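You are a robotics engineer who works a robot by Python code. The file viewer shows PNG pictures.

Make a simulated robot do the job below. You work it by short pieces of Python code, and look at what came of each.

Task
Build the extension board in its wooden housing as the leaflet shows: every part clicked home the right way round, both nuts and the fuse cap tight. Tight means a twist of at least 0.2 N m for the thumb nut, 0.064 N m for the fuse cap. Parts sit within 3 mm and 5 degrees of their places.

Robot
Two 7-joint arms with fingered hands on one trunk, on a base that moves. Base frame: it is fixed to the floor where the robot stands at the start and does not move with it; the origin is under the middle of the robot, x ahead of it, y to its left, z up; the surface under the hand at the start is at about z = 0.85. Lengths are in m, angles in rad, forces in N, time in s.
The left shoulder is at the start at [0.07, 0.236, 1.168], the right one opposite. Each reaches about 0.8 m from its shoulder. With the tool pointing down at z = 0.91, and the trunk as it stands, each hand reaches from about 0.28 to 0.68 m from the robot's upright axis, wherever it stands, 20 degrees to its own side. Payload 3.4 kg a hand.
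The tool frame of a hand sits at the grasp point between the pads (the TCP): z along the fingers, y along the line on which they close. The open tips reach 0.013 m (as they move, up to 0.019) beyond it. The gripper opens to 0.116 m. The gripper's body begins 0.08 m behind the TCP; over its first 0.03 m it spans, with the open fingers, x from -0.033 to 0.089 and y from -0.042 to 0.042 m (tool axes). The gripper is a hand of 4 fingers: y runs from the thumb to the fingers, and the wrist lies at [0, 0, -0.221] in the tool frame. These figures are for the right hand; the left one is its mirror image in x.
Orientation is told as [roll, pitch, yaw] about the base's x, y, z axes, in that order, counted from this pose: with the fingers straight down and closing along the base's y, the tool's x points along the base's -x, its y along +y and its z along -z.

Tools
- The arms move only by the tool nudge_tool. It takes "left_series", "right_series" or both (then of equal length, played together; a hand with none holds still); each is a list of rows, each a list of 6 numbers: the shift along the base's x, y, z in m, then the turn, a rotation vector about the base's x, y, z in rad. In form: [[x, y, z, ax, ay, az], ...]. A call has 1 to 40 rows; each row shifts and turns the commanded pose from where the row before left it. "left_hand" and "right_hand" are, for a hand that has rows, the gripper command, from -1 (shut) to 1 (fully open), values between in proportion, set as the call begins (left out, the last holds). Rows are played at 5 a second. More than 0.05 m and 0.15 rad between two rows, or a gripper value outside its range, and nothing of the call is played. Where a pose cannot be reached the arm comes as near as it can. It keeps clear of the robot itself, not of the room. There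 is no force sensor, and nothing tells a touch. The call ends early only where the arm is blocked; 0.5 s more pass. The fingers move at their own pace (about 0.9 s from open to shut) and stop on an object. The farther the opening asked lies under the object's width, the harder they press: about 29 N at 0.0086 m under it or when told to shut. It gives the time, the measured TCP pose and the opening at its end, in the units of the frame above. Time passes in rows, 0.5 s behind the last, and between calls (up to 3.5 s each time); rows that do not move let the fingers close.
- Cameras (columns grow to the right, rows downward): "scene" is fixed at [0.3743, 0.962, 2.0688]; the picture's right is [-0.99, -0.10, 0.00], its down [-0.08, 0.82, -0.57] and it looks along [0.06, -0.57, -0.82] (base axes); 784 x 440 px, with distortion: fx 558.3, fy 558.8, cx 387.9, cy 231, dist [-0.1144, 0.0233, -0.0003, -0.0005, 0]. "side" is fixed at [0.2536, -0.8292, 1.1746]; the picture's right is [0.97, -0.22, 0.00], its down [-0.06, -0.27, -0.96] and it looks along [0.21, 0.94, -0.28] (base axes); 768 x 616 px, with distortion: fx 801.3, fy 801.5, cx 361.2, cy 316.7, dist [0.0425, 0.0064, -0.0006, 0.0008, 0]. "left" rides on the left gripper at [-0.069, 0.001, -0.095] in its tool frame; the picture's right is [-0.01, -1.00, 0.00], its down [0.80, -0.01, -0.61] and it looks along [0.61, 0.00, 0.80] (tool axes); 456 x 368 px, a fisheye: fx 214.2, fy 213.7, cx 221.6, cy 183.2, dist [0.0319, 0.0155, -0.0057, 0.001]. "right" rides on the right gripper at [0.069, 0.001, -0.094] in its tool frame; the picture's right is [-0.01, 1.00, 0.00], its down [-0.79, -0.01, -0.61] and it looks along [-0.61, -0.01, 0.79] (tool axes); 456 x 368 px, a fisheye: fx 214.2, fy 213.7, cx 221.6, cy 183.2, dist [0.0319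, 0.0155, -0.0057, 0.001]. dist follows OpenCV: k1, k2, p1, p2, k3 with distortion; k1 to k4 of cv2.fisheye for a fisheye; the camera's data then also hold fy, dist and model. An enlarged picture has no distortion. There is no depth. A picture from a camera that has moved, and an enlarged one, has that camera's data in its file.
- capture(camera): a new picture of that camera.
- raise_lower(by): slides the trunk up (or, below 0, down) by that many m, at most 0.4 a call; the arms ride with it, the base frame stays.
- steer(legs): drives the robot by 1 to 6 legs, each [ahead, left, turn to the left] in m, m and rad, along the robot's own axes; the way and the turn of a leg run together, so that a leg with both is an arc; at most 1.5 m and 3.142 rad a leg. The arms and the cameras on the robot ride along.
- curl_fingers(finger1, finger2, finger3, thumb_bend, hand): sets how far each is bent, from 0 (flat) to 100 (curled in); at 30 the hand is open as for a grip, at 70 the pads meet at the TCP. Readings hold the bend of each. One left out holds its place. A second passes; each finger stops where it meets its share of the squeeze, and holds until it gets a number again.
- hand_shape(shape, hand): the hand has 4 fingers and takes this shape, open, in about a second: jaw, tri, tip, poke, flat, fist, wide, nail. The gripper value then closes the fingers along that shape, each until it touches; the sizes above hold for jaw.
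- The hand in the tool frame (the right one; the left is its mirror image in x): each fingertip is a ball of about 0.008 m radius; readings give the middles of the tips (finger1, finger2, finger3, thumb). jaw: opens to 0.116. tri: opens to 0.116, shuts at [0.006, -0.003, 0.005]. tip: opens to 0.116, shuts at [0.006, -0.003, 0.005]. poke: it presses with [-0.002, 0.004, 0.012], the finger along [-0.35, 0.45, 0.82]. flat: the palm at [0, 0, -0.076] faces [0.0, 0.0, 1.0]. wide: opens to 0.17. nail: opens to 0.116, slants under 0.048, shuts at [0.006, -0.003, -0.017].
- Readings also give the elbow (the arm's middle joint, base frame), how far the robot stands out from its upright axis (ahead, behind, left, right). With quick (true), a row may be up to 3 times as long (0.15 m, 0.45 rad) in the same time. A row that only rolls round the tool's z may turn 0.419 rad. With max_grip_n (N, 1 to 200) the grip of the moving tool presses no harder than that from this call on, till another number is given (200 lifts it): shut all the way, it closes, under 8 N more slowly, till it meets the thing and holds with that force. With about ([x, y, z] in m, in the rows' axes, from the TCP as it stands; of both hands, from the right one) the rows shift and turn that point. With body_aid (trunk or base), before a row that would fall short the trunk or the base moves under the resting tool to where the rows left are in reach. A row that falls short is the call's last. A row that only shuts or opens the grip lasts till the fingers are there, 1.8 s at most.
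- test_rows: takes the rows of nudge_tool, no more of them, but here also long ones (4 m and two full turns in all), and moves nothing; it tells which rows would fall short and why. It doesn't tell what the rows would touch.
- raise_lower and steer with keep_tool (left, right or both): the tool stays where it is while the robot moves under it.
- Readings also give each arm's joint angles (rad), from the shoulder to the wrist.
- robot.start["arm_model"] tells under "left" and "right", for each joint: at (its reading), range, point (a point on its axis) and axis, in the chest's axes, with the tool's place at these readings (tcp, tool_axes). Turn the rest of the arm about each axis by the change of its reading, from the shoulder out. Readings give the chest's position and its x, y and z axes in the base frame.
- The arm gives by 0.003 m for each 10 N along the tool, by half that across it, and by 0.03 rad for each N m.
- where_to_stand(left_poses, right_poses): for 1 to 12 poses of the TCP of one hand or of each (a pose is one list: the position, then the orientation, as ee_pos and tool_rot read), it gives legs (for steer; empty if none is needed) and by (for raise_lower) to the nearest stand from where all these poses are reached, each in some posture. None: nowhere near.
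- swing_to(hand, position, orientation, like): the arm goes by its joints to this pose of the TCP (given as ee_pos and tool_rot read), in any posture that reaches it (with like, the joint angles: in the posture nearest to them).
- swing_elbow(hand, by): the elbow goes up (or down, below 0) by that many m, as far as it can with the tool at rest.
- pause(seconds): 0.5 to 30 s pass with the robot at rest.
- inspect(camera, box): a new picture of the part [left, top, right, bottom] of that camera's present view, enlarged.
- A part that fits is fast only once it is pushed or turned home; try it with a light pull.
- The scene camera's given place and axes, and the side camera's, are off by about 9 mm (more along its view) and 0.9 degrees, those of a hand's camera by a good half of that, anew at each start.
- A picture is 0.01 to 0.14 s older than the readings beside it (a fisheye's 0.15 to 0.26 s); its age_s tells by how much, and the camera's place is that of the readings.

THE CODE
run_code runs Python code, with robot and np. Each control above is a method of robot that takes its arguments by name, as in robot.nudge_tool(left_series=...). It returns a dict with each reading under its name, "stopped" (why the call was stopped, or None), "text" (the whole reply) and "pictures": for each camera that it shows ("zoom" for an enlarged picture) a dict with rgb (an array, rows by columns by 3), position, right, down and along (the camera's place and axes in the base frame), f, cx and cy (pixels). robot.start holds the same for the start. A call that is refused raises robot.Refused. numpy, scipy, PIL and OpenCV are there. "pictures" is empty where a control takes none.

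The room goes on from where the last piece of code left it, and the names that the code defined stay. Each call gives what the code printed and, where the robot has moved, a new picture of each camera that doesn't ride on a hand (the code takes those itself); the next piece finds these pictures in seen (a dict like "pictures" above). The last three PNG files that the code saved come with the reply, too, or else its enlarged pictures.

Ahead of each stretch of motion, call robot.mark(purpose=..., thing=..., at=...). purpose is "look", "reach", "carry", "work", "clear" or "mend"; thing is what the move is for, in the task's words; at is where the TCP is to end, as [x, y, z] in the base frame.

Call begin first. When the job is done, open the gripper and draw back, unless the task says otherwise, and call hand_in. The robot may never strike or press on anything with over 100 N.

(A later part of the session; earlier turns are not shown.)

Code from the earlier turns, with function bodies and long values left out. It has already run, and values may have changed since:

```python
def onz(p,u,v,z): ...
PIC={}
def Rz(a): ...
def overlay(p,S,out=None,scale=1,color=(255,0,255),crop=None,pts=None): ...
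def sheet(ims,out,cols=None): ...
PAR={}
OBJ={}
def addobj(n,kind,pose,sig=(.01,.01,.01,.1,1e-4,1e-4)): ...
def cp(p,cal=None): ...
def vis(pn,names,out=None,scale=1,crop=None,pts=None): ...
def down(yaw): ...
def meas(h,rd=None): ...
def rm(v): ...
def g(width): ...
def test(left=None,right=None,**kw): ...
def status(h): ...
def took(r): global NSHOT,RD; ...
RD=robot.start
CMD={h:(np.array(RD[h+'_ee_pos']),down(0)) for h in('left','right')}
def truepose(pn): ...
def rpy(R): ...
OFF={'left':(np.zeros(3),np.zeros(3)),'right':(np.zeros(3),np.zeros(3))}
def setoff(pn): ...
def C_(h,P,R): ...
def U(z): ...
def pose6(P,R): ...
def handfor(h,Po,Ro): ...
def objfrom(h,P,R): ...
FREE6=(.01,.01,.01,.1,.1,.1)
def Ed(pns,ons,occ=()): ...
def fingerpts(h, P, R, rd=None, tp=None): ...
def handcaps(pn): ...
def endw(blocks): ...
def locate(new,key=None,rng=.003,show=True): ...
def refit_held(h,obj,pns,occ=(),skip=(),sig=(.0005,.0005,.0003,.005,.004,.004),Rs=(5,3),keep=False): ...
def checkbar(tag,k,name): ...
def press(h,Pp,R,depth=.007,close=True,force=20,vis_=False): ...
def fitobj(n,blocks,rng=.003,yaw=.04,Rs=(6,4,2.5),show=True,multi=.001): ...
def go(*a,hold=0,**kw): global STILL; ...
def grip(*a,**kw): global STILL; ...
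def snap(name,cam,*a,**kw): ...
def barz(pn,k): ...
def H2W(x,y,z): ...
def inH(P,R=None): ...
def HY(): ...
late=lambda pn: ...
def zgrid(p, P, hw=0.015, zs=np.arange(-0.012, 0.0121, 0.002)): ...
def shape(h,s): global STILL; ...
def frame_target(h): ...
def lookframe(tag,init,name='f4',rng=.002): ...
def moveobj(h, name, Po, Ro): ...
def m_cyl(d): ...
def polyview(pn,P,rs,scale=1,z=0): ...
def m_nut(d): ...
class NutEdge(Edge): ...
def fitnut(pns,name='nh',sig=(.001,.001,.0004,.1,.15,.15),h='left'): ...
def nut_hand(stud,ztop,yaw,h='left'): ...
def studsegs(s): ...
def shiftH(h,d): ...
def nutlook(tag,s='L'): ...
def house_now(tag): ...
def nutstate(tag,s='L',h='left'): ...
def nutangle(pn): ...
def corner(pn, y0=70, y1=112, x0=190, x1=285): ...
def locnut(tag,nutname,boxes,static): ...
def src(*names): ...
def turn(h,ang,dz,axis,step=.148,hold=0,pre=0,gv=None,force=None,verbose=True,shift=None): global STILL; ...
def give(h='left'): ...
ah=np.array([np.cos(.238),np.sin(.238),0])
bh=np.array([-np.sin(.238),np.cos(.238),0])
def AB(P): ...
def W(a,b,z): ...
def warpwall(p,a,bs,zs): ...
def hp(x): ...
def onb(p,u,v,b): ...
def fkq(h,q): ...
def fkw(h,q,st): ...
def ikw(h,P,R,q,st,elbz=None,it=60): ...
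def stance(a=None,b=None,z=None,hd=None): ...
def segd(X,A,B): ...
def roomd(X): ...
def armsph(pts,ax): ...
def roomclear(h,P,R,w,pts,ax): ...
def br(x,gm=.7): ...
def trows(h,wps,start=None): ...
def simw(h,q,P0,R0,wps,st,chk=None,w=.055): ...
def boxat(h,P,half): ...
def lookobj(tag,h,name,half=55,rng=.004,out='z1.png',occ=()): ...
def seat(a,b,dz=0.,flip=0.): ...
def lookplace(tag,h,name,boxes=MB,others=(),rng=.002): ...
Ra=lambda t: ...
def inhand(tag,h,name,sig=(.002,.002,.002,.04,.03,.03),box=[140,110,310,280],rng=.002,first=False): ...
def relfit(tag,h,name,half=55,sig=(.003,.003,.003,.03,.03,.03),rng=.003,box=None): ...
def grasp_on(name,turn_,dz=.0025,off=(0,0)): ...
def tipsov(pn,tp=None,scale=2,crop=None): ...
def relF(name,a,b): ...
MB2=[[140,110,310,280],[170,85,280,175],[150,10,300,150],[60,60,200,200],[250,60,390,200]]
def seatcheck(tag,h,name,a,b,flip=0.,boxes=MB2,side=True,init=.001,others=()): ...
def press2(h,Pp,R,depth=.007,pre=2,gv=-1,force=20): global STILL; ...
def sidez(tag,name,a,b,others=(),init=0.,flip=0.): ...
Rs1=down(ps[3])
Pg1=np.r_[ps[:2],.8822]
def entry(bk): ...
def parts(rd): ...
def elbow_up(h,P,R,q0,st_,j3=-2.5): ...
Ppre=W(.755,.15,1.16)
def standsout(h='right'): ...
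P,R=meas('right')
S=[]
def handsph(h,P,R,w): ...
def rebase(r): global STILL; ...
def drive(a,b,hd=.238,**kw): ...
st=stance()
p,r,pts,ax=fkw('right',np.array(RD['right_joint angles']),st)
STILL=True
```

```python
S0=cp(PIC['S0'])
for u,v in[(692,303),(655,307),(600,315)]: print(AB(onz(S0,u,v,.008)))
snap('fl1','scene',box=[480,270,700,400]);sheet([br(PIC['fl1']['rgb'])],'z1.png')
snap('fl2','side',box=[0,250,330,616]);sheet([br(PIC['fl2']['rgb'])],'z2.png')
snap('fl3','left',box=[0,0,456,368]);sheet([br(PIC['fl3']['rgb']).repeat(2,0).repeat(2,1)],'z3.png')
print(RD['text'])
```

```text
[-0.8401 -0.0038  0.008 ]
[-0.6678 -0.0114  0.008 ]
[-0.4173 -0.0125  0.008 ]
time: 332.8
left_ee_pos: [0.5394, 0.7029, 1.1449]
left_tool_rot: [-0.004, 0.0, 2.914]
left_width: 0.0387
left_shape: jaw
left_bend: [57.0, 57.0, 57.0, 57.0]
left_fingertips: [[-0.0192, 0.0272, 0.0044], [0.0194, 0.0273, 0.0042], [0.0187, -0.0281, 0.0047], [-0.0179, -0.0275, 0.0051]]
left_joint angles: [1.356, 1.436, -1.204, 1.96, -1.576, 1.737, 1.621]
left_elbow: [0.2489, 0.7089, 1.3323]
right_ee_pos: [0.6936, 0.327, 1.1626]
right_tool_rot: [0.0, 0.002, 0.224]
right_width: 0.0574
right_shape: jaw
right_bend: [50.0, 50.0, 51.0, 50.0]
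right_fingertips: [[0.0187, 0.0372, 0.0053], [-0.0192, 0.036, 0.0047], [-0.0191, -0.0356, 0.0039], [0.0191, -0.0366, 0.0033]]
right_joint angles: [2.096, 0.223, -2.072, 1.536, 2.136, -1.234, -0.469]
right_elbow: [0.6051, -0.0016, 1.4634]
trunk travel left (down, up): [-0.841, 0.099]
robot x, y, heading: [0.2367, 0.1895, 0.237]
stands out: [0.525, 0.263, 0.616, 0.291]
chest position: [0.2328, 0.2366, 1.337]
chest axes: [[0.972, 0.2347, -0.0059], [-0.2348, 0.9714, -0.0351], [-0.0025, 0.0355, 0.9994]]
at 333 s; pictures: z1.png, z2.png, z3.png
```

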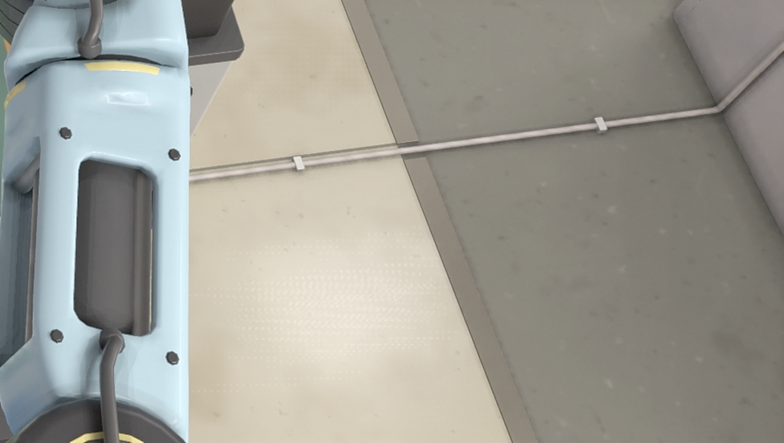

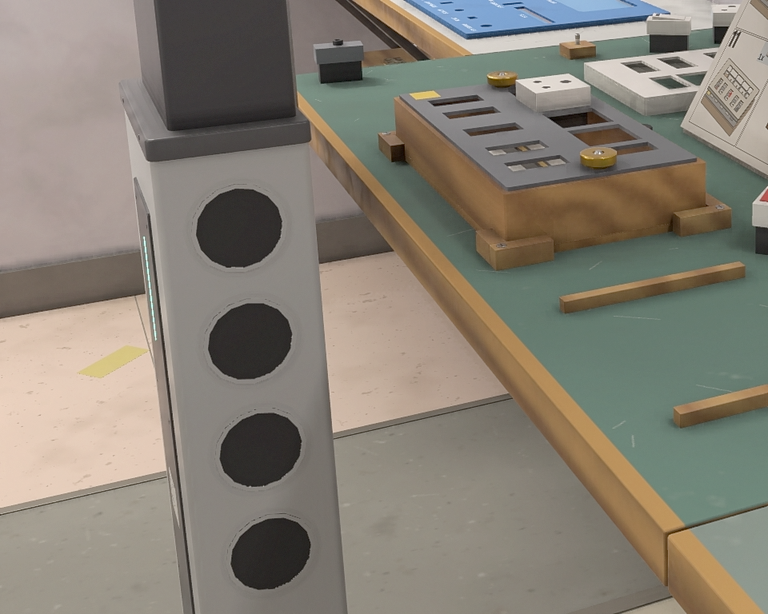

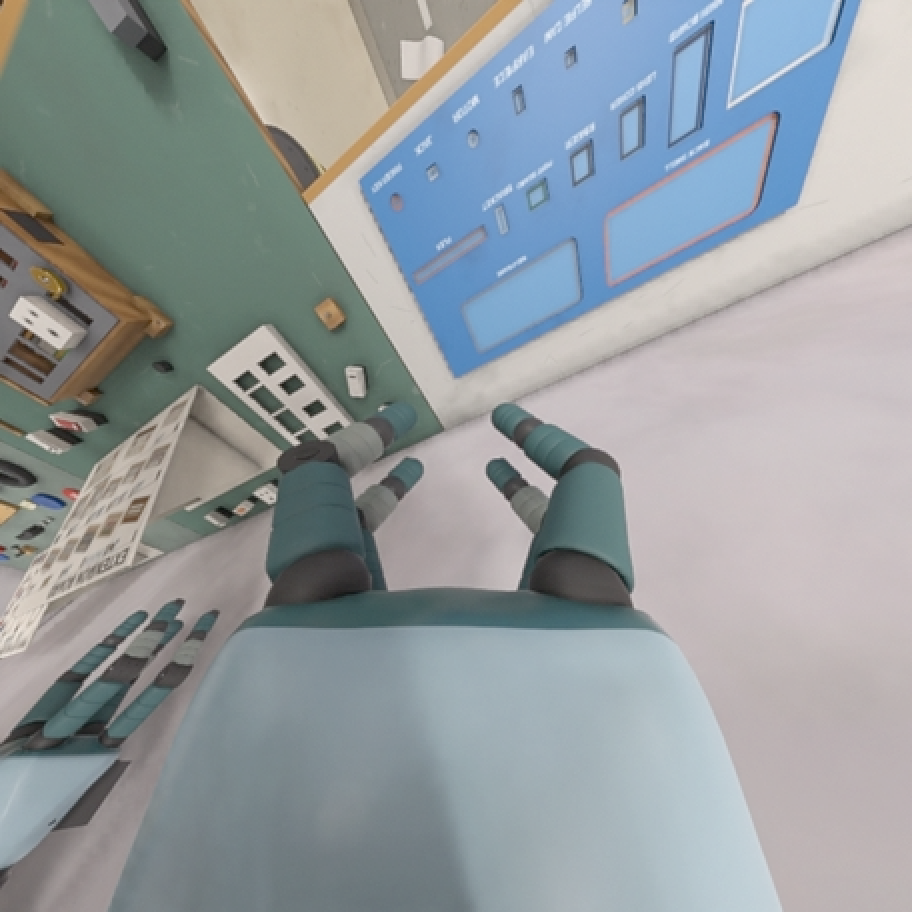

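```python
stB=stance(.277,.075,1.335,.238);q=ikw('right',*meas('right'),np.array(RD['right_joint angles']),stB)[0];P0=meas('right')[0]
ENT=[(W(.768,.15,1.0),Rs1),(W(.771,.10,.955),Rs1),(W(.773,.006,.93),Rs1),(Pg1,Rs1)]
for P,R in ENT:
    q,e,pts,cl,_=simw('right',q,P0,Rs1,[(P,R)],stB,chk=True,w=.058);P0=P;print(AB(P),q.round(2),round(e,4),AB(pts[3]).round(3),{k:v.tolist() for k,v in cl.items() if k!='upper'})
robot.mark(purpose="mend",thing="base off the floor cable",at=[float(x) for x in meas('right')[0]])
drive(.277,.075,keep_tool='right')
print(RD['chest position'],RD['chest axes'],AB(meas('right')[0]),AB(meas('left')[0]),RD['right_joint angles'],AB(RD['right_elbow']))
```

```text
[0.768 0.15  1.   ] [ 1.67 -0.23 -2.2   0.96  2.06 -1.11 -0.52] 0.0 [ 0.606 -0.078  1.343] {'fore': [35, 93, 175], 'wrist': [13, 99, 200], 'hand': [25, 34, 102]}
[0.771 0.1   0.955] [ 1.62 -0.11 -2.27  1.07  2.01 -1.   -0.53] 0.0 [ 0.615 -0.111  1.331] {'fore': [32, 59, 131], 'wrist': [10, 56, 142], 'hand': [22, 7, 65]}
[0.773 0.006 0.93 ] [ 1.66  0.13 -2.36  1.29  1.95 -0.87 -0.57] 0.0 [ 0.619 -0.178  1.34 ] {'fore': [29, 46, 108], 'wrist': [7, 45, 102], 'hand': [20, 14, 20]}
[ 0.7745 -0.0041  0.8822] [ 1.53  0.1  -2.39  1.17  1.93 -0.82 -0.62] 0.0 [ 0.618 -0.172  1.304] {'fore': [28, 18, 77], 'wrist': [6, 38, 79], 'hand': [18, 33, 7]}
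  left t=335.5 [0.5515 0.6533 1.1441] [-0.005  0.002  2.916] w 0.0387 meas-cmd [0. 2. 4.] [0. 0. 7.]
  right t=335.5 [0.6928 0.3259 1.1609] [0.002 0.    0.223] w 0.0574 meas-cmd [-0.5  0.   0.5] [0. 0. 0.]
base [0.2747 0.075 ] 0.239 chest z 1.3342 None
[0.2521, 0.141, 1.3342] [[0.9717, 0.2364, -0.0021], [-0.2364, 0.9717, -0.0017], [0.0016, 0.0022, 1.0]] [0.7501 0.1534 1.1609] [0.69   0.5049 1.1441] [2.019, -0.101, -2.016, 1.19, 2.183, -1.326, -0.443] [ 0.5957 -0.1067  1.4401]
at 336 s; pictures: scene, side
```

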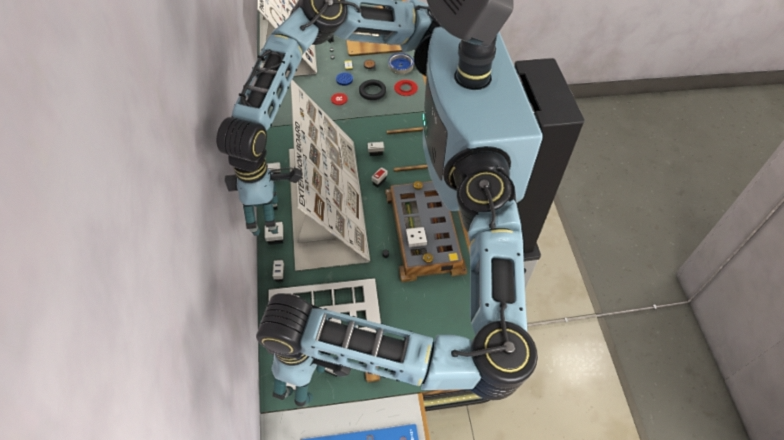

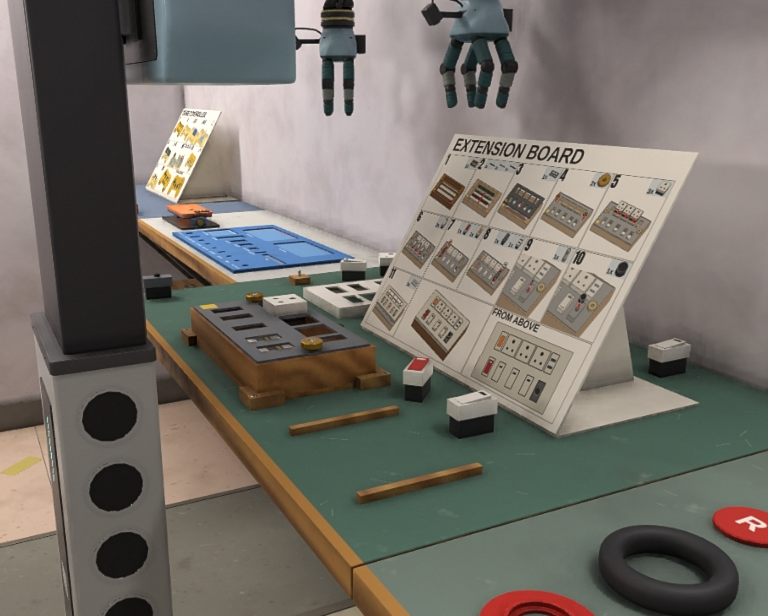

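```python
def locmulti(tag,h,names,half=22,rng=.004,extra=()):
    ns=[];new=[]
    for n in names:
        snap(tag+n,h,PAR['P:'+n][:3],half if OBJ[n]!='cover' else 70);handcaps(tag+n);ns.append(tag+n);new+=Ed([tag+n],n,extra)
    locate(new,rng=rng,show=False);print(' fit',np.round([np.median(np.abs(b.res(PAR)))*.7 for b in new if len(b.m[0])>5],2));setoff(ns[0]);return ns
STILL=True
ns=locmulti('fb_','right',['usb','sock1','lamp','cover'])
sheet([vis(n,[n[3:]]) for n in ns],'z1.png',cols=2)
p2=PAR['P:sock2'];Rs2=down(p2[3]+np.pi/2);Pg2=np.r_[p2[:2],.8822];print(rpy(Rs2))
wr=[C_('right',W(.768,.15,1.04),Rs1),C_('right',W(.769,.145,.965),Rs1)];wl=[C_('left',Pg2+U(.10),Rs2),C_('left',Pg2+U(.03),Rs2)]
test(left=wl,right=wr)
```

```text
fit [0.39 0.23 0.44 0.49]
 true right [0.6943 0.3241 1.1603] [0.0006 0.0052 0.2203] true-cmd [ 1.03 -1.83 -0.08] [-2.5  4.8 -2.7]
[0.    0.    2.936]
9 rows: every row is in reach
left fingertips at the last pose, as now bent (base frame): [[0.606, 0.537, 0.908], [0.643, 0.53, 0.908], [0.654, 0.584, 0.907], [0.618, 0.59, 0.907]]
right fingertips at the last pose, as now bent (base frame): [[0.685, 0.355, 0.961], [0.722, 0.363, 0.961], [0.738, 0.293, 0.962], [0.701, 0.283, 0.962]]
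at 336 s; pictures: scene, side, z1.png
```

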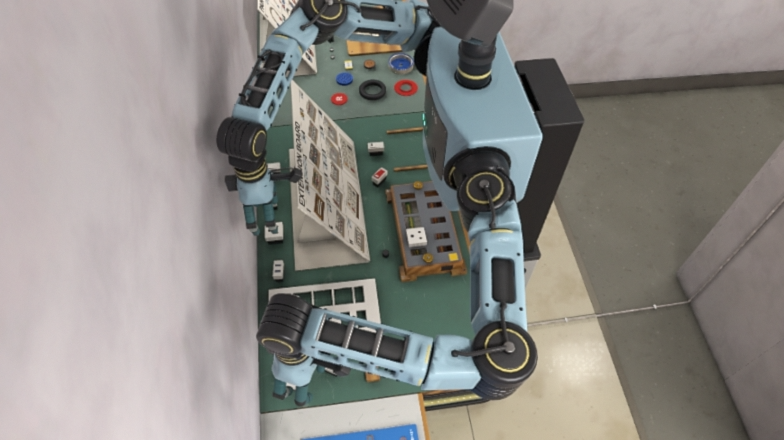

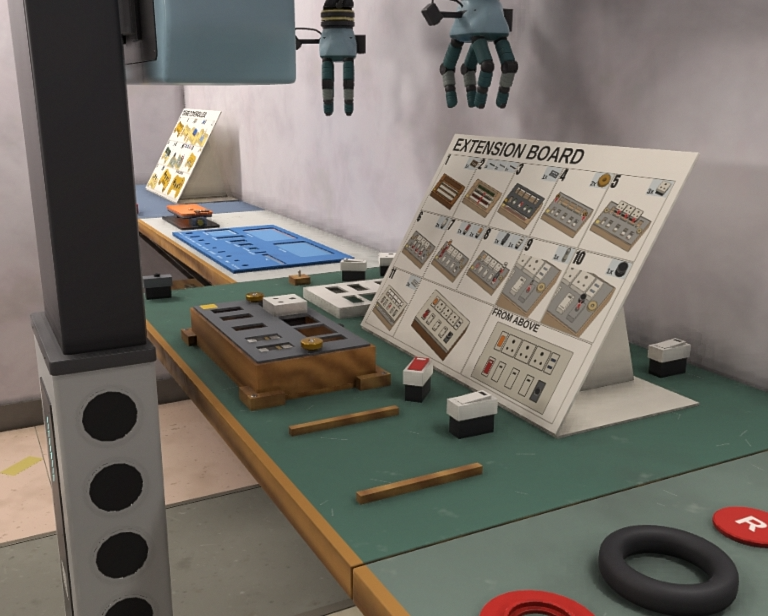

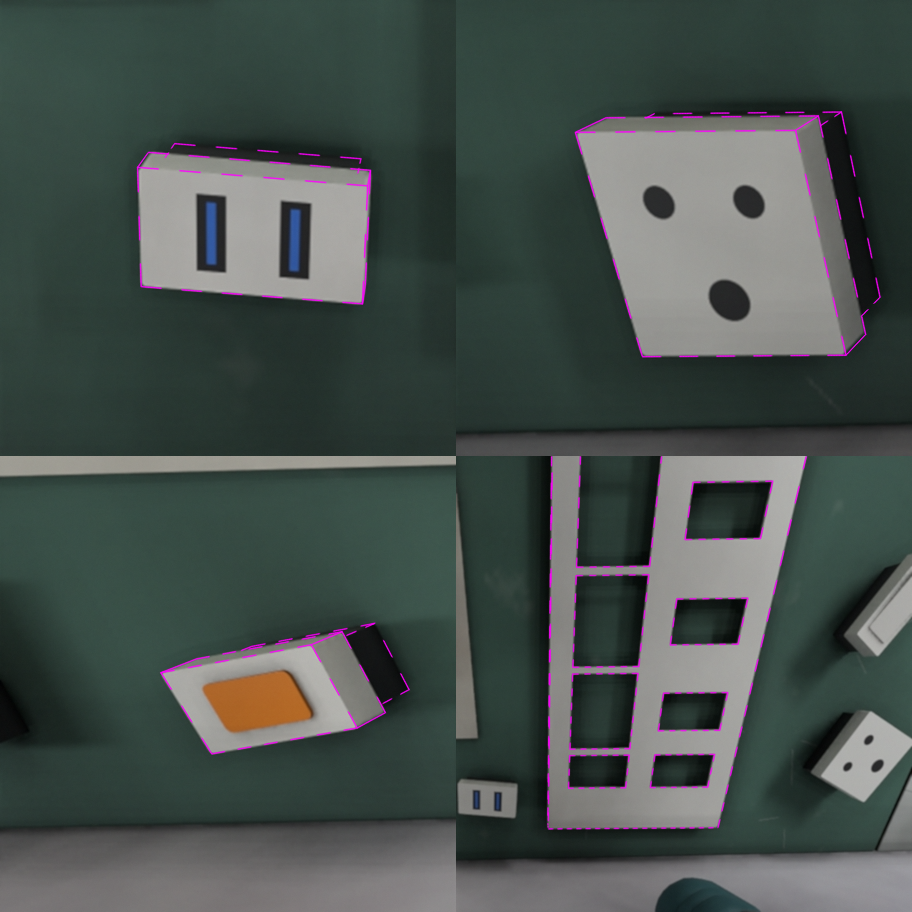

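```python
robot.mark(purpose="reach",thing="the two far sockets",at=[float(x) for x in Pg1])
go(left=wl,right=wr,lg=g(.060),hold=2,v=.03)
def nowclear(h,w=.058):
    st_=stance();P,R=meas(h);P=CMD[h][0]+OFF[h][0];p,r,pts,ax=fkw(h,np.array(RD[h+'_joint angles']),st_);print('  elbow',AB(RD[h+'_elbow']),'model',AB(pts[3]),'TCP',AB(P));pts=pts+(P-p);print('  ',roomclear(h,P,R,w,pts,ax))
ns=locmulti('fc_','right',['usb','sock1'],half=30);nowclear('right');standsout()
st=stance();q=np.array(RD['right_joint angles']);P0=meas('right')[0]
for P,R in [(W(.772,.09,.945),Rs1),(W(.773,.006,.92),Rs1),(Pg1,Rs1)]:
    q,e,pts,cl,_=simw('right',q,P0,Rs1,[(P,R)],st,chk=True,w=.058);P0=P;print(AB(P),q.round(2),round(e,4),AB(pts[3]).round(3),{k:v.tolist() for k,v in cl.items() if k!='upper'})
ns=lookobj('k2a','left','sock2')
```

```text
left t=338.5 [0.6299 0.5602 0.9121] [-0.002  0.     2.933] w 0.06 meas-cmd [0.6 0.6 3.9] [ 2.  -0.4  4. ]
    q [ 1.01  1.01 -1.44  1.57 -1.88  1.22  1.72] elb [0.3523, 0.6283, 1.2466]
  right t=338.5 [0.7116 0.3231 0.9673] [-0.002 -0.006  0.231] w 0.0574 meas-cmd [-0.5 -0.9  2.2] [-3.1 -1.5  3.9]
    q [ 1.55 -0.18 -2.11  0.97  1.86 -1.12 -0.48] elb [0.6119, 0.0586, 1.3143]
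 fit [0.24 0.23]
 true right [0.7118 0.322  0.9653] [-0.0026 -0.0048  0.23  ] true-cmd [-0.36 -2.06  0.2 ] [-3.9 -0.4  2.9]
  elbow [ 0.6085 -0.0873  1.3143] model [ 0.6128 -0.0881  1.3132] TCP [0.7676 0.1451 0.9653]
   {'upper': [162, 137, 182], 'fore': [37, 62, 141], 'wrist': [16, 70, 171], 'hand': [26, 30, 91]}
stands out 0.539 -> a 0.8137 [('rwrist', 3), ('rpalm', 13), ('rfing', 16)] beyond TCP 0.0459
[0.772 0.09  0.945] [ 1.55 -0.02 -2.15  1.12  1.83 -1.05 -0.48] 0.0 [ 0.621 -0.131  1.312] {'fore': [30, 52, 120], 'wrist': [9, 51, 131], 'hand': [21, 13, 58]}
[0.773 0.006 0.92 ] [ 1.57  0.2  -2.23  1.3   1.77 -0.94 -0.53] 0.0 [ 0.621 -0.193  1.315] {'fore': [29, 38, 99], 'wrist': [8, 41, 96], 'hand': [20, 20, 17]}
[ 0.7745 -0.0041  0.8822] [ 1.48  0.18 -2.25  1.2   1.76 -0.89 -0.57] 0.0 [ 0.619 -0.188  1.29 ] {'fore': [28, 16, 76], 'wrist': [6, 38, 79], 'hand': [18, 39, 7]}
 fit [0.08] [-1.5  0.2 -1.1 -3.9 -1.5 -0.1]
 true left [0.6313 0.5588 0.9135] [-0.0029  0.0062  2.9327] true-cmd [ 2.04 -0.79  5.26] [ 1.6 -6.7  3.7]
 obj in tool [-2.75 -2.22 28.91] yaw diff -0.0033
at 338 s; pictures: scene, side, z1.png
```

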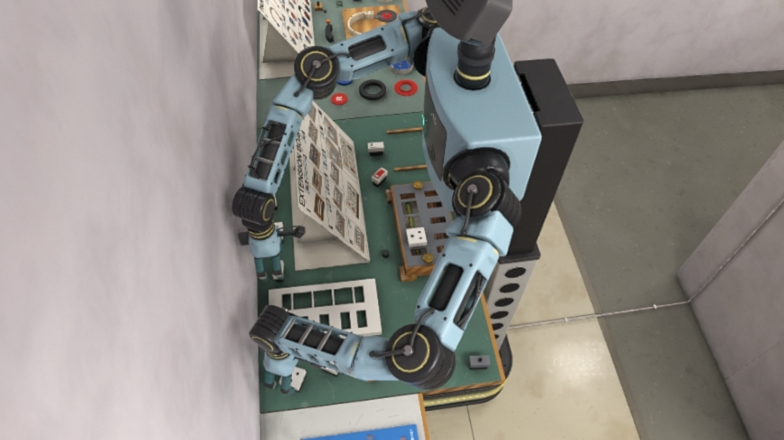

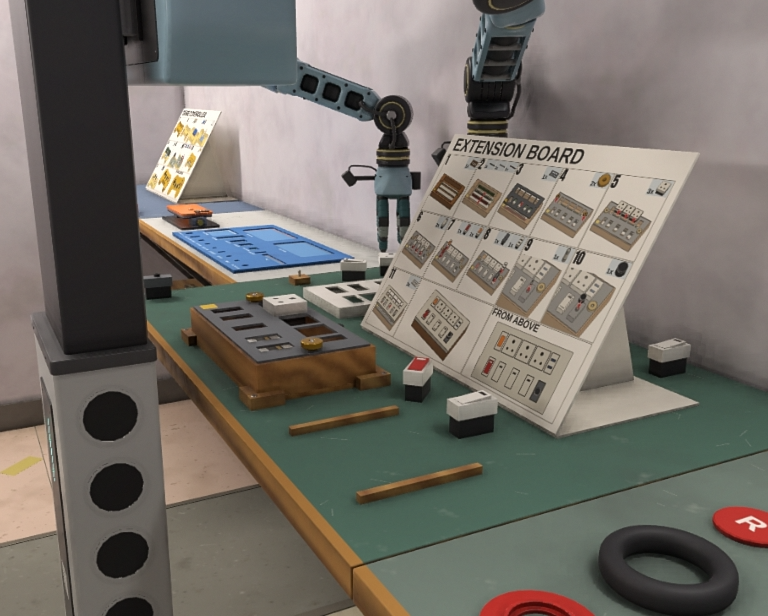

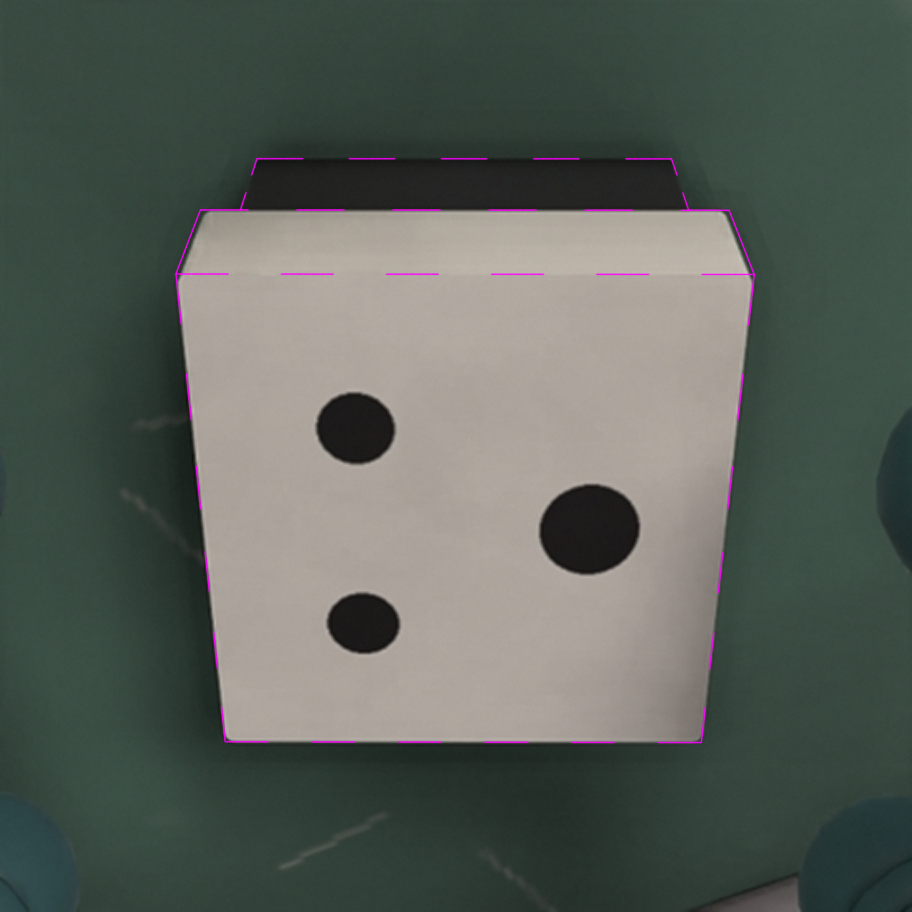

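```python
wr=[C_('right',W(.771,.09,.943),Rs1),C_('right',W(.7725,.02,.925),Rs1),C_('right',W(.773,-.004,.910),Rs1)]
PgL,RgL=grasp_on('sock2',np.pi/2,dz=.003,off=(-.0005,0));wl=[C_('left',PgL+U(.015),RgL),C_('left',PgL,RgL)]
go(left=wl,right=wr,hold=2,v=.022,blend=.015)
ns=lookobj('k1a','right','sock1',out='z1.png');nowclear('right');standsout()
i2=relfit('k2b','left','sock2',box=[140,110,310,280],sig=(.002,.002,.0015,.02,.008,.008))
snap('k2t','left',box=[110,100,340,260]);sheet([tipsov('k2t',[[-.019,.038,.005],[.019,.038,.005],[.019,-.038,.005],[-.019,-.038,.005]])],'z2.png')
```

```text
left t=340.9 [0.6261 0.5617 0.8805] [ 0.001 -0.01   2.942] w 0.06 meas-cmd [-1.6 -0.6  4.2] [2.6 3.3 9.7]
    q [ 0.96  0.96 -1.46  1.47 -1.9   1.16  1.69] elb [0.3606, 0.6198, 1.2364]
  right t=340.9 [0.753  0.1803 0.9108] [0.005 0.002 0.226] w 0.0574 meas-cmd [ 0.5 -0.1  1. ] [0.5 2.6 4.4]
    q [ 1.52  0.25 -2.17  1.29  1.7  -0.96 -0.54] elb [0.6433, -0.0557, 1.3031]
 fit [0.23] [ 0.9  0.1 -0.6 -2.3  1.1 -2. ]
 true right [0.753  0.1789 0.9103] [0.0069 0.0009 0.2241] true-cmd [ 0.46 -1.49  0.52] [2.6 2.  2.5]
 obj in tool [-0.56 -0.68 25.82] yaw diff -0.0004
  elbow [ 0.612  -0.2058  1.3031] model [ 0.6164 -0.205   1.3056] TCP [ 0.7739 -0.0036  0.9103]
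   {'upper': [154, 131, 175], 'fore': [30, 31, 92], 'wrist': [8, 39, 90], 'hand': [19, 38, 15]}
stands out 0.549 -> a 0.8238 [('rwrist', 5), ('rpalm', 16), ('rfing', 20)] beyond TCP 0.0496
k2b/sock2 n116 0.12
 true left [0.6285 0.5616 0.881 ] [ 0.0001 -0.0072  2.9433] true-cmd [ 0.77 -0.67  4.74] [ 2.9  0.4 11. ]
 obj in tool [-0.45 -1.31 -3.85] [   -0.1    -0.8 -1575.9]
at 341 s; pictures: scene, side, z1.png, z2.png
```

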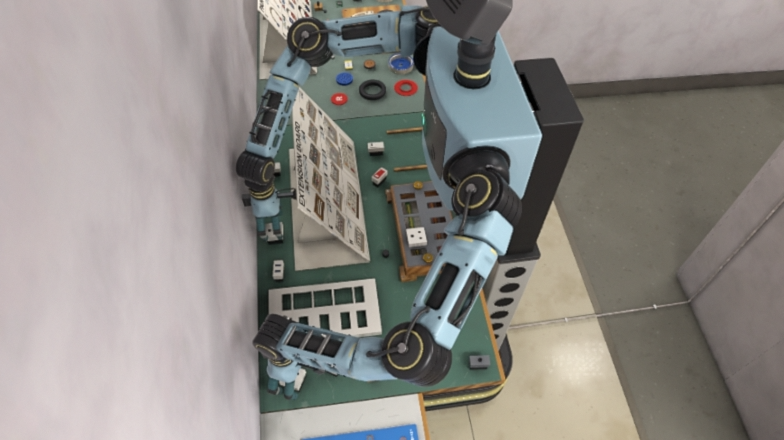

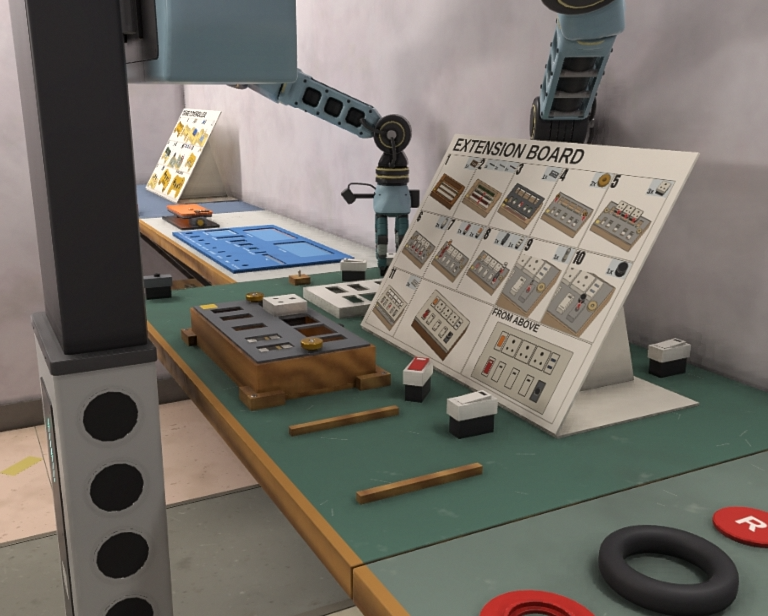

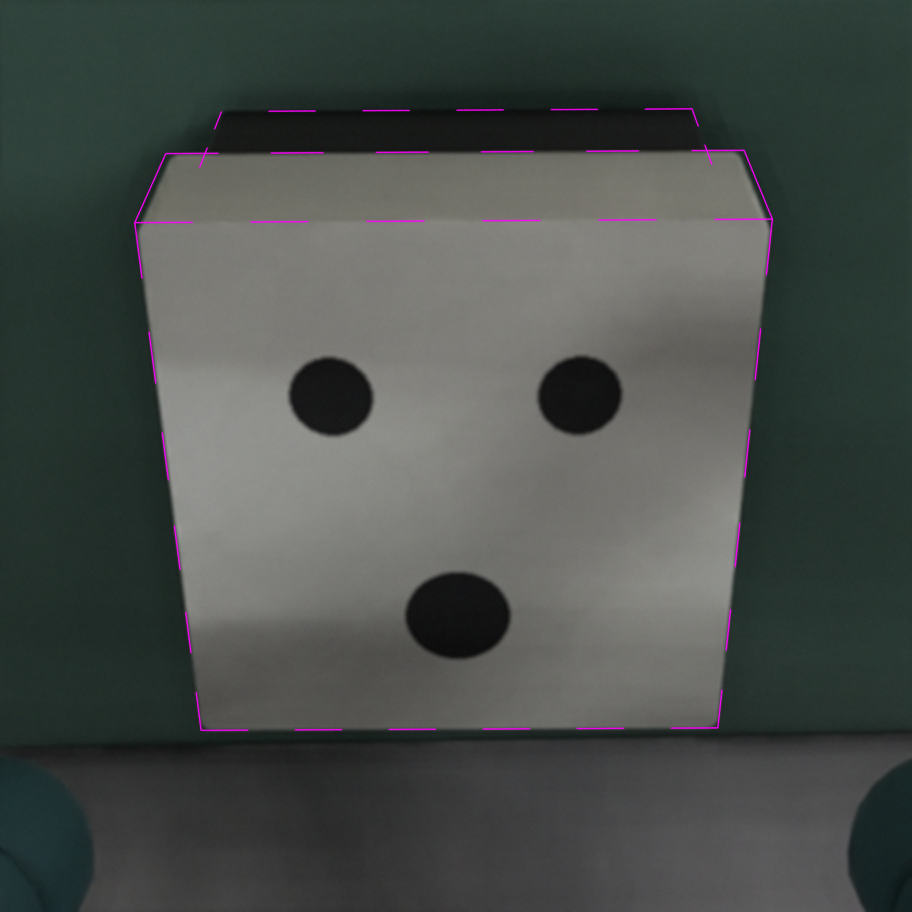

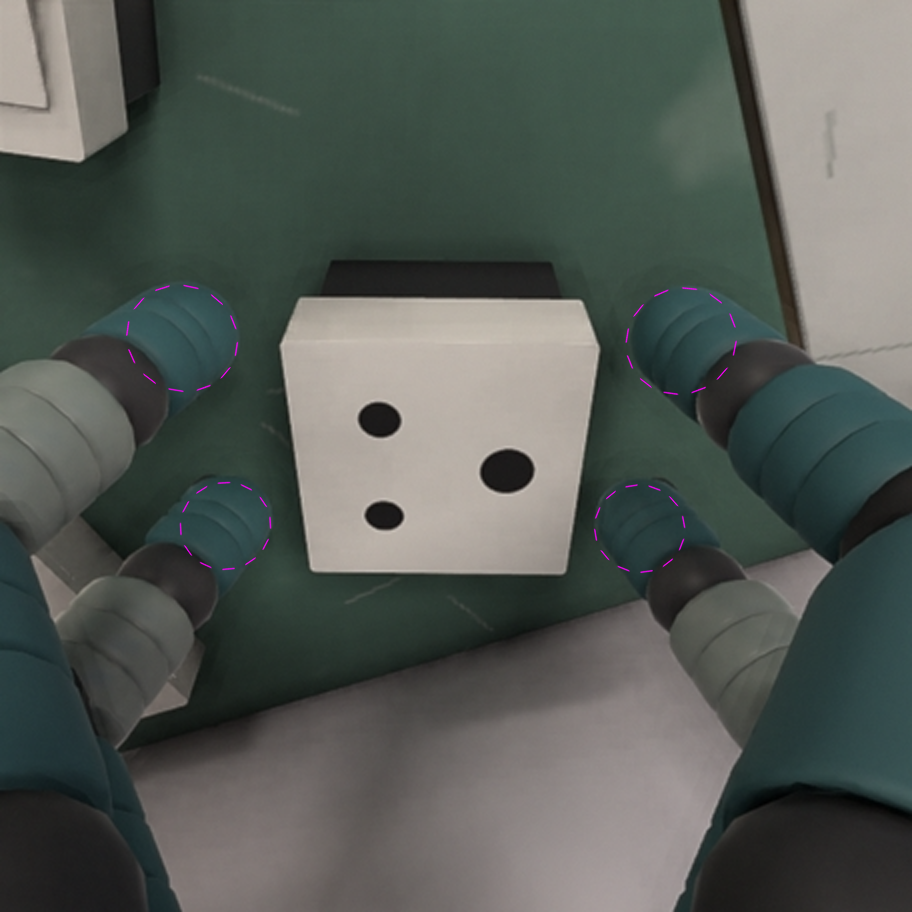

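```python
Pg1,Rg1=grasp_on('sock1',0,dz=.0025,off=(-.0002,0));Rg1=rm(bh*-.006)@Rg1
print('tool z',Rg1[:,2]@ah)
q,e,pts,cl,_=simw('right',np.array(RD['right_joint angles']),*meas('right'),[(Pg1,Rg1)],stance(),chk=True,w=.058);print(cl)
assert cl['fore'][1]>=8 and Rg1[:,2]@ah>0
grip('left',-1,force=10)
i2=inhand('k2c','left','sock2',first=True)
go(right=[C_('right',Pg1,Rg1)],v=.008,hold=2)
i1=relfit('k1b','right','sock1',box=[140,110,310,280],sig=(.002,.002,.0015,.02,.008,.008));nowclear('right');standsout()
sheet([i2,i1],'z1.png')
```

```text
tool z 0.006000621919362113
{'upper': array([155, 117, 159]), 'fore': array([29, 13, 74]), 'wrist': array([ 6, 38, 78]), 'hand': array([18, 42,  6])}
  left t=342.4 [0.6261 0.5618 0.8804] [ 0.001 -0.01   2.944] w 0.0406 meas-cmd [-1.6 -0.5  4.1] [ 2.6  3.3 11.7]
k2c/sock2 n110 0.07
 in hand [-0.2  -0.05 -4.71] [  -4.2   -1.5 1563.9]
   tips [[-0.0192, 0.0281, 0.0043], [0.019, 0.0281, 0.0036], [0.0193, -0.0281, 0.0041], [-0.0181, -0.0272, 0.0038]] 0.0406
  right t=344.1 [0.7524 0.1802 0.8827] [-0.006 -0.01   0.224] w 0.0574 meas-cmd [-0.5  0.2  1.2] [-2.5 -3.3  2. ]
    q [ 1.44  0.21 -2.19  1.22  1.67 -0.92 -0.54] elb [0.6424, -0.0433, 1.2844]
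k1b/sock1 n125 0.11
 true right [0.7529 0.1784 0.8813] [-0.007 -0.008  0.223] true-cmd [-0.06 -1.62 -0.14] [-3.9 -1.5  1. ]
 obj in tool [-0.37  0.76 -2.85] [ 3.7  7.9 -0.6]
  elbow [ 0.6141 -0.1935  1.2844] model [ 0.615  -0.1944  1.2858] TCP [ 0.7737 -0.0042  0.8813]
   {'upper': [155, 115, 157], 'fore': [32, 11, 72], 'wrist': [10, 36, 75], 'hand': [20, 52, 5]}
stands out 0.546 -> a 0.8208 [('rwrist', 5), ('rpalm', 15), ('rfing', 18)] beyond TCP 0.0472
at 344 s; pictures: scene, side, z1.png
```

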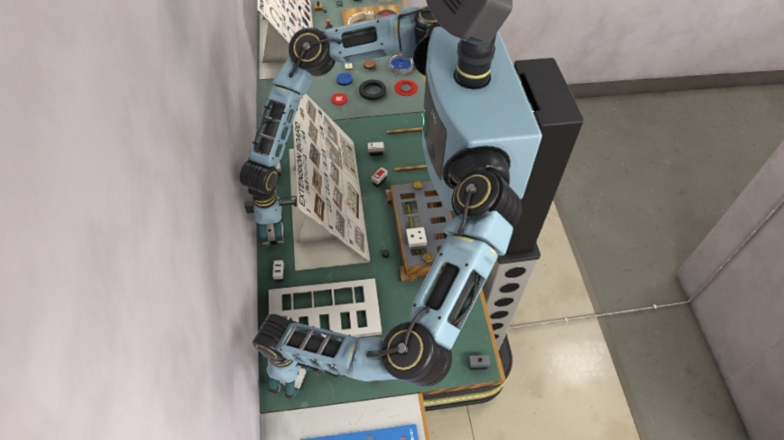

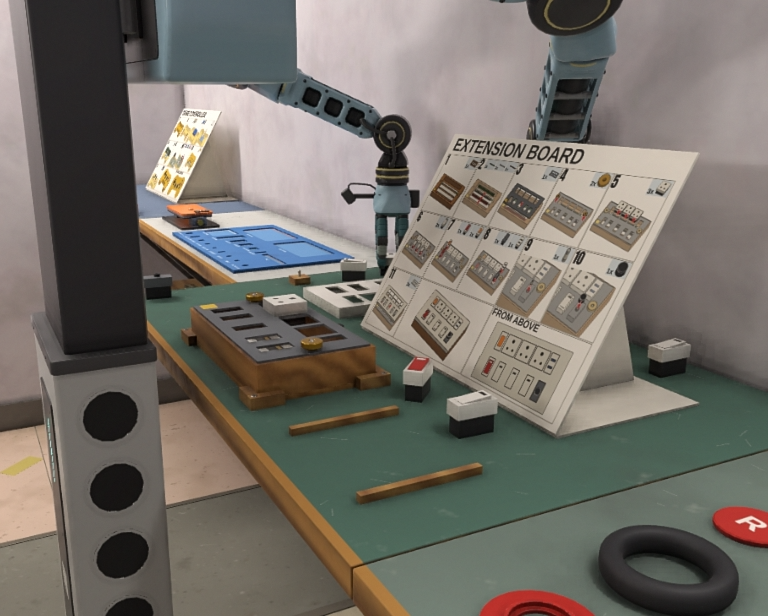

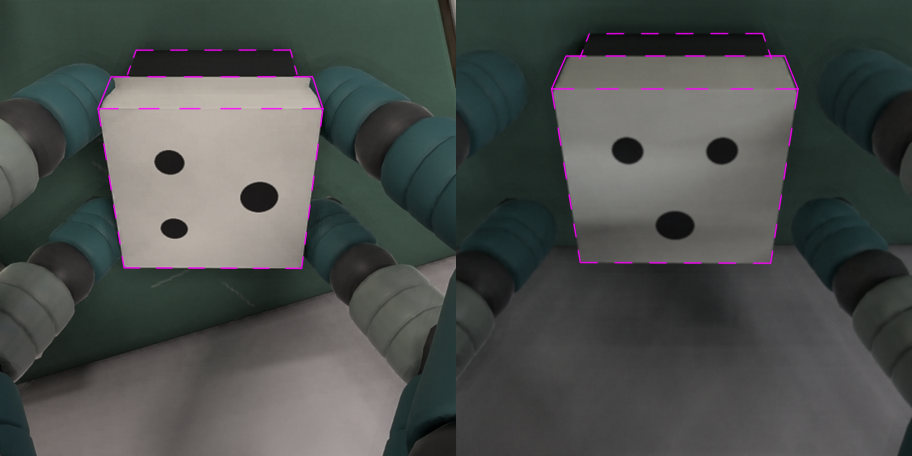

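```python
grip('right',-1,force=10)
i1=inhand('k1c','right','sock1',first=True)
robot.mark(purpose="carry",thing="two sockets",at=[float(x) for x in seat(.033,-.05,.027)[0]])
go(left=[(CMD['left'][0]+U(.014),None)],right=[(CMD['right'][0]+U(.014),None)],v=.008,hold=3)
i2=inhand('k1d','right','sock1');i3=inhand('k2d','left','sock2');sheet([i2,i3],'z1.png')
```

```text
right t=345.3 [0.7525 0.1802 0.8823] [-0.006 -0.01   0.224] w 0.0407 meas-cmd [-0.4  0.2  0.8] [-2.5 -3.3  2. ]
k1c/sock1 n115 0.13
 in hand [-0.34  0.24 -3.4 ] [-7.1 11.4  0.5]
   tips [[0.019, 0.0283, 0.0055], [-0.0197, 0.0277, 0.0048], [-0.0198, -0.0287, 0.0051], [0.0187, -0.0282, 0.0041]] 0.0407
  left t=346.6 [0.6279 0.5619 0.8935] [ 0.001 -0.008  2.944] w 0.0406 meas-cmd [ 0.2 -0.4  3.2] [ 2.2  1.4 11.7]
    q [ 0.97  0.98 -1.44  1.51 -1.89  1.19  1.7 ] elb [0.3544, 0.6265, 1.2392]
  right t=346.6 [0.7526 0.1794 0.8962] [-0.006 -0.01   0.224] w 0.0412 meas-cmd [-0.3 -0.6  0.7] [-2.5 -3.3  2. ]
    q [ 1.48  0.23 -2.17  1.26  1.67 -0.95 -0.52] elb [0.6452, -0.0507, 1.292]
k1d/sock1 n115 0.14
 in hand [-0.43  0.42 -3.92] [-5.7 19.1  1.7]
   tips [[0.0194, 0.0277, 0.0037], [-0.0192, 0.0282, 0.004], [-0.0192, -0.0277, 0.0044], [0.0187, -0.0282, 0.0041]] 0.0412
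k2d/sock2 n110 0.11
 in hand [-0.22 -0.1  -4.79] [  -2.8   -1.  1564.8]
   tips [[-0.0192, 0.0281, 0.0043], [0.019, 0.0281, 0.0036], [0.0193, -0.0281, 0.0041], [-0.0181, -0.0272, 0.0038]] 0.0406
at 347 s; pictures: scene, side, z1.png
```

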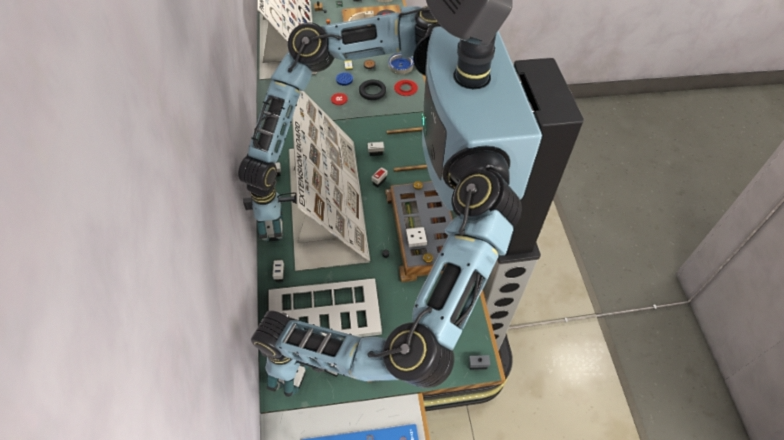

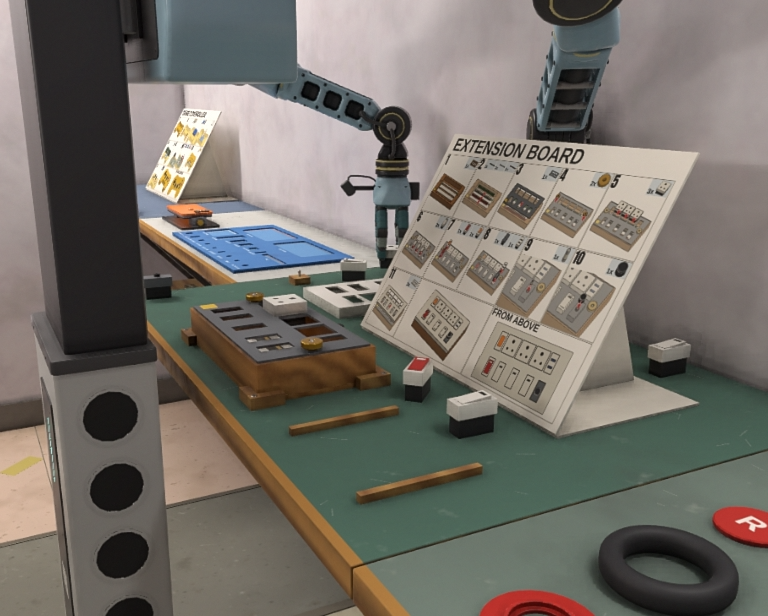

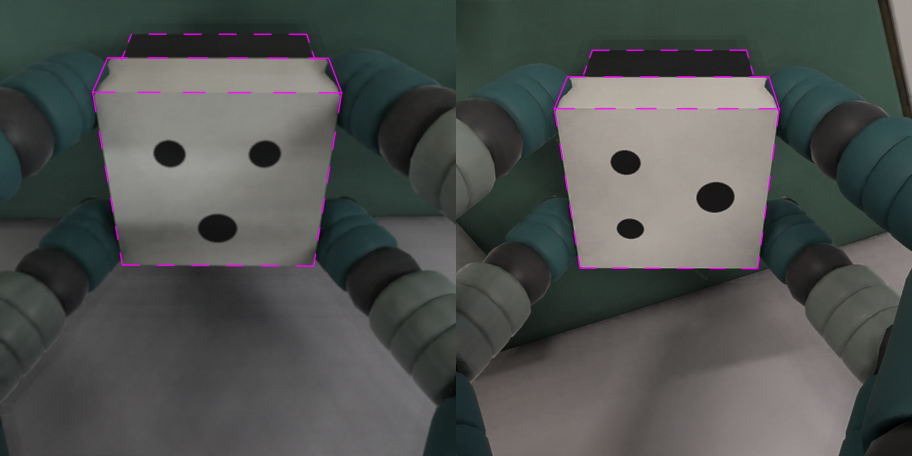

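```python
wr=[C_('right',W(.772,-.002,.928),Rg1),C_('right',W(.771,.09,.943),Rg1),C_('right',W(.767,.155,.96),Rs1),C_('right',W(.73,.195,.985),Rs1)]
wl=[(CMD['left'][0]+U(.045)-ah*.01,None),(W(.66,.43,.955),down(1.81))]
wl[0]=(wl[0][0],CMD['left'][1])
q,e,pts,cl,_=simw('right',np.array(RD['right_joint angles']),*CMD['right'],wr,stance(),chk=True,w=.042);print(q.round(2),e,cl)
assert e<.001 and min(cl['hand'])>3
go(left=wl,right=wr,v=.025,blend=.015)
nowclear('right',.042);print(RD['right_width'],RD['left_width'])
assert RD['right_width']>.038 and RD['left_width']>.038
P,R=meas('right');p,r,pts,ax=fkw('right',np.array(RD['right_joint angles']),stance())
print([roomclear('right',P-ah*d,R,.042,pts-ah*d,ax) for d in(.04,.08,.12)])
```

```text
[ 1.52 -0.28 -2.02  0.95  1.79 -1.19 -0.36] 2.3293038878002616e-06 {'upper': array([153, 127, 171]), 'fore': array([30, 26, 87]), 'wrist': array([ 8, 38, 87]), 'hand': array([19, 17, 12])}
  left t=349.8 [0.5406 0.5729 0.9589] [-0.002  0.     1.819] w 0.0406 meas-cmd [ 0.6 -0.6  3.9] [ 0.5 -1.9  9. ]
    q [ 0.99  1.38 -1.44  1.97 -1.86  1.21  0.65] elb [0.2667, 0.6565, 1.2929]
  right t=349.8 [0.6616 0.3619 0.9868] [ 0.002 -0.001  0.227] w 0.0412 meas-cmd [-1.9 -1.3  1.7] [-1.8 -2.1  3.5]
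    q [ 1.54 -0.26 -2.02  0.99  1.79 -1.18 -0.34] elb [0.603, 0.0789, 1.3177]
  elbow [ 0.6046 -0.0655  1.3177] model [ 0.6028 -0.0622  1.3164] TCP [0.73  0.195 0.985]
   {'upper': [170, 142, 186], 'fore': [71, 77, 161], 'wrist': [52, 101, 205], 'hand': [63, 58, 121]}
0.0412 0.0406
[{'upper': [211, 166, 201], 'fore': [112, 81, 164], 'wrist': [93, 93, 197], 'hand': [104, 37, 115]}, {'upper': [251, 191, 218], 'fore': [152, 92, 170], 'wrist': [133, 93, 191], 'hand': [144, 30, 114]}, {'upper': [291, 219, 240], 'fore': [192, 113, 182], 'wrist': [173, 107, 193], 'hand': [184, 30, 120]}]
at 350 s; pictures: scene, side
```

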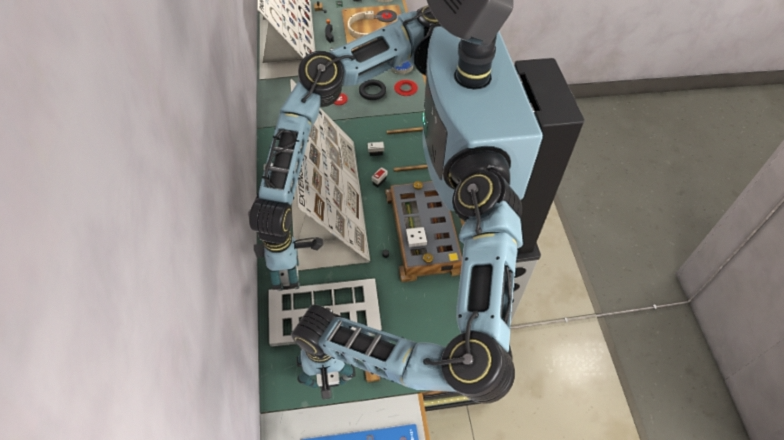

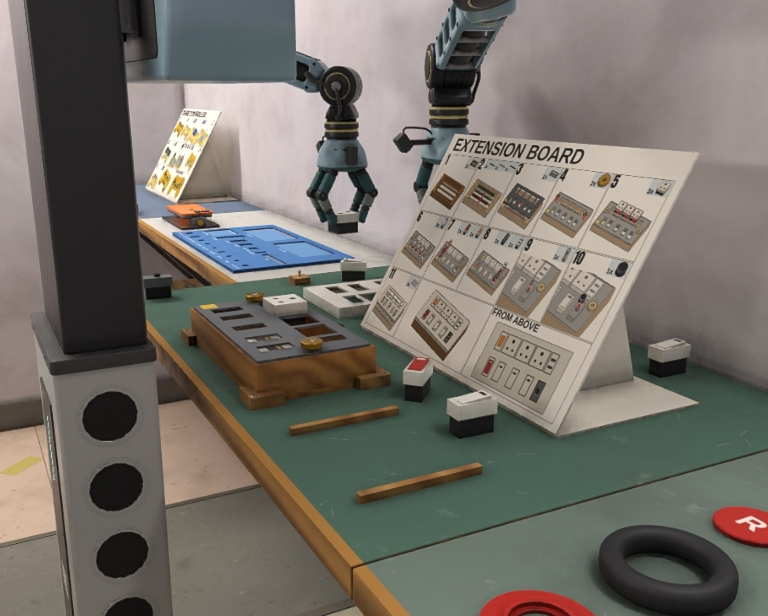

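```python
drive(.095,.075)
house_now('hs4')
OFF['right']=(np.array([-.001,-.0005,.001]),np.zeros(3));CMD['right']=(meas('right')[0]-OFF['right'][0],meas('right')[1])
Ph,Rh=C_('right',*handfor('right',*seat(.033,-.05,.026)))
wr=[(W(.46,.09,.975),Rh),(Ph+U(.025),Rh),(Ph,Rh)]
q,e,pts,cl,_=simw('right',np.array(RD['right_joint angles']),*CMD['right'],wr,stance(),chk=True,w=.042);print(q.round(2),e,cl)
assert e<.001 and min(cl['hand'])>10
go(right=wr,hold=2,blend=.02)
print(RD['right_width'],RD['left_width'])
addobj('sock3','sock',pose6(*seat(.033,.05)),(.0003,.0003,.0002,.005,.001,.001))
def lookplace(tag,h,name,a,b,others=(),boxes=MB2,rng=.003,out='z1.png',side=True):
    ns=[]
    for c,bx in zip('abcdefgh',boxes): snap(tag+c,h,box=bx);handcaps(tag+c);ns.append(tag+c)
    addobj(name,OBJ[name],pose6(*objfrom(h,*truepose(ns[0]))),FREE6)
    new=Ed(ns,'f5',[name]+list(others))
    for o in others: new+=Ed(ns,o,[name]+[x for x in others if x!=o])
    locate(new,rng=rng,show=False);print(' fit',np.round([np.median(np.abs(k.res(PAR)))*.7 for k in new if len(k.m[0])>8],2));setoff(ns[0])
    refit_held(h,name,ns[:2]);r=relF(name,a,b)
    ims=[vis(ns[1],[name,'f5']+list(others)),vis(ns[2],[name,'f5']+list(others))]
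    if side:
        snap(tag+'D','side',seat(a,b)[0]-U(.002),36);ims.append(vis(tag+'D',[name,'f5']+list(others),crop=(116,80,652,536)))
    sheet(ims,out);return r
lookplace('k1e','right','sock1',.033,-.05,['sock3'])
```

```text
left t=351.8 [0.3661 0.531  0.9603] [-0.004  0.     1.819] w 0.0406 meas-cmd [ 0.8 -0.7  4.7] [ 2.9  0.4 11. ]
  right t=351.8 [0.4871 0.319  0.9878] [ 0.002 -0.003  0.225] w 0.0412 meas-cmd [-0.1 -1.6 -0.1] [-3.9 -1.5  1. ]
base [0.0967 0.0772] 0.237 chest z 1.3371 None
 frame at [-0.81  0.96] 0.4 [0.13 0.19]
[ 1.75  0.36 -2.39  2.11  1.27 -0.85  0.22] 5.779510775394311e-06 {'upper': array([335, 266, 280]), 'fore': array([255, 155, 202]), 'wrist': array([237, 145, 198]), 'hand': array([249,  57, 143])}
  right t=354.5 [0.4089 0.08   0.9334] [-0.005 -0.016  0.244] w 0.0412 meas-cmd [ 2.9  0.2 -0.2] [-0.   3.2  3.7]
    q [ 1.6   0.49 -2.24  2.11  1.19 -1.01  0.15] elb [0.4709, -0.164, 1.3264]
0.0412 0.0406
 fit [0.33 0.66 0.4  0.41 0.5  0.37]
 true right [0.4086 0.0798 0.9326] [-0.0059 -0.0119  0.2418] true-cmd [ 2.63 -0.02 -0.92] [-1.9  6.9  1.5]
k1ea/sock1 n115 0.30; k1eb/sock1 n139 0.32
 in hand [-0.73  0.42 -3.71] [-5.3 18.   0.5]
  sock1 in housing frame mm [ 36.19 -49.41  41.86] rot mrad [-0.6  6.   3.2] +- [0.04 0.03 0.08 1.67 2.64 1.02]
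  sock1 foot vs window mm [ 3.77 -0.41  3.9 ] rot [-0.6  6.   2.7]  head above seat 23.86
at 354 s; pictures: scene, side, z1.png
```

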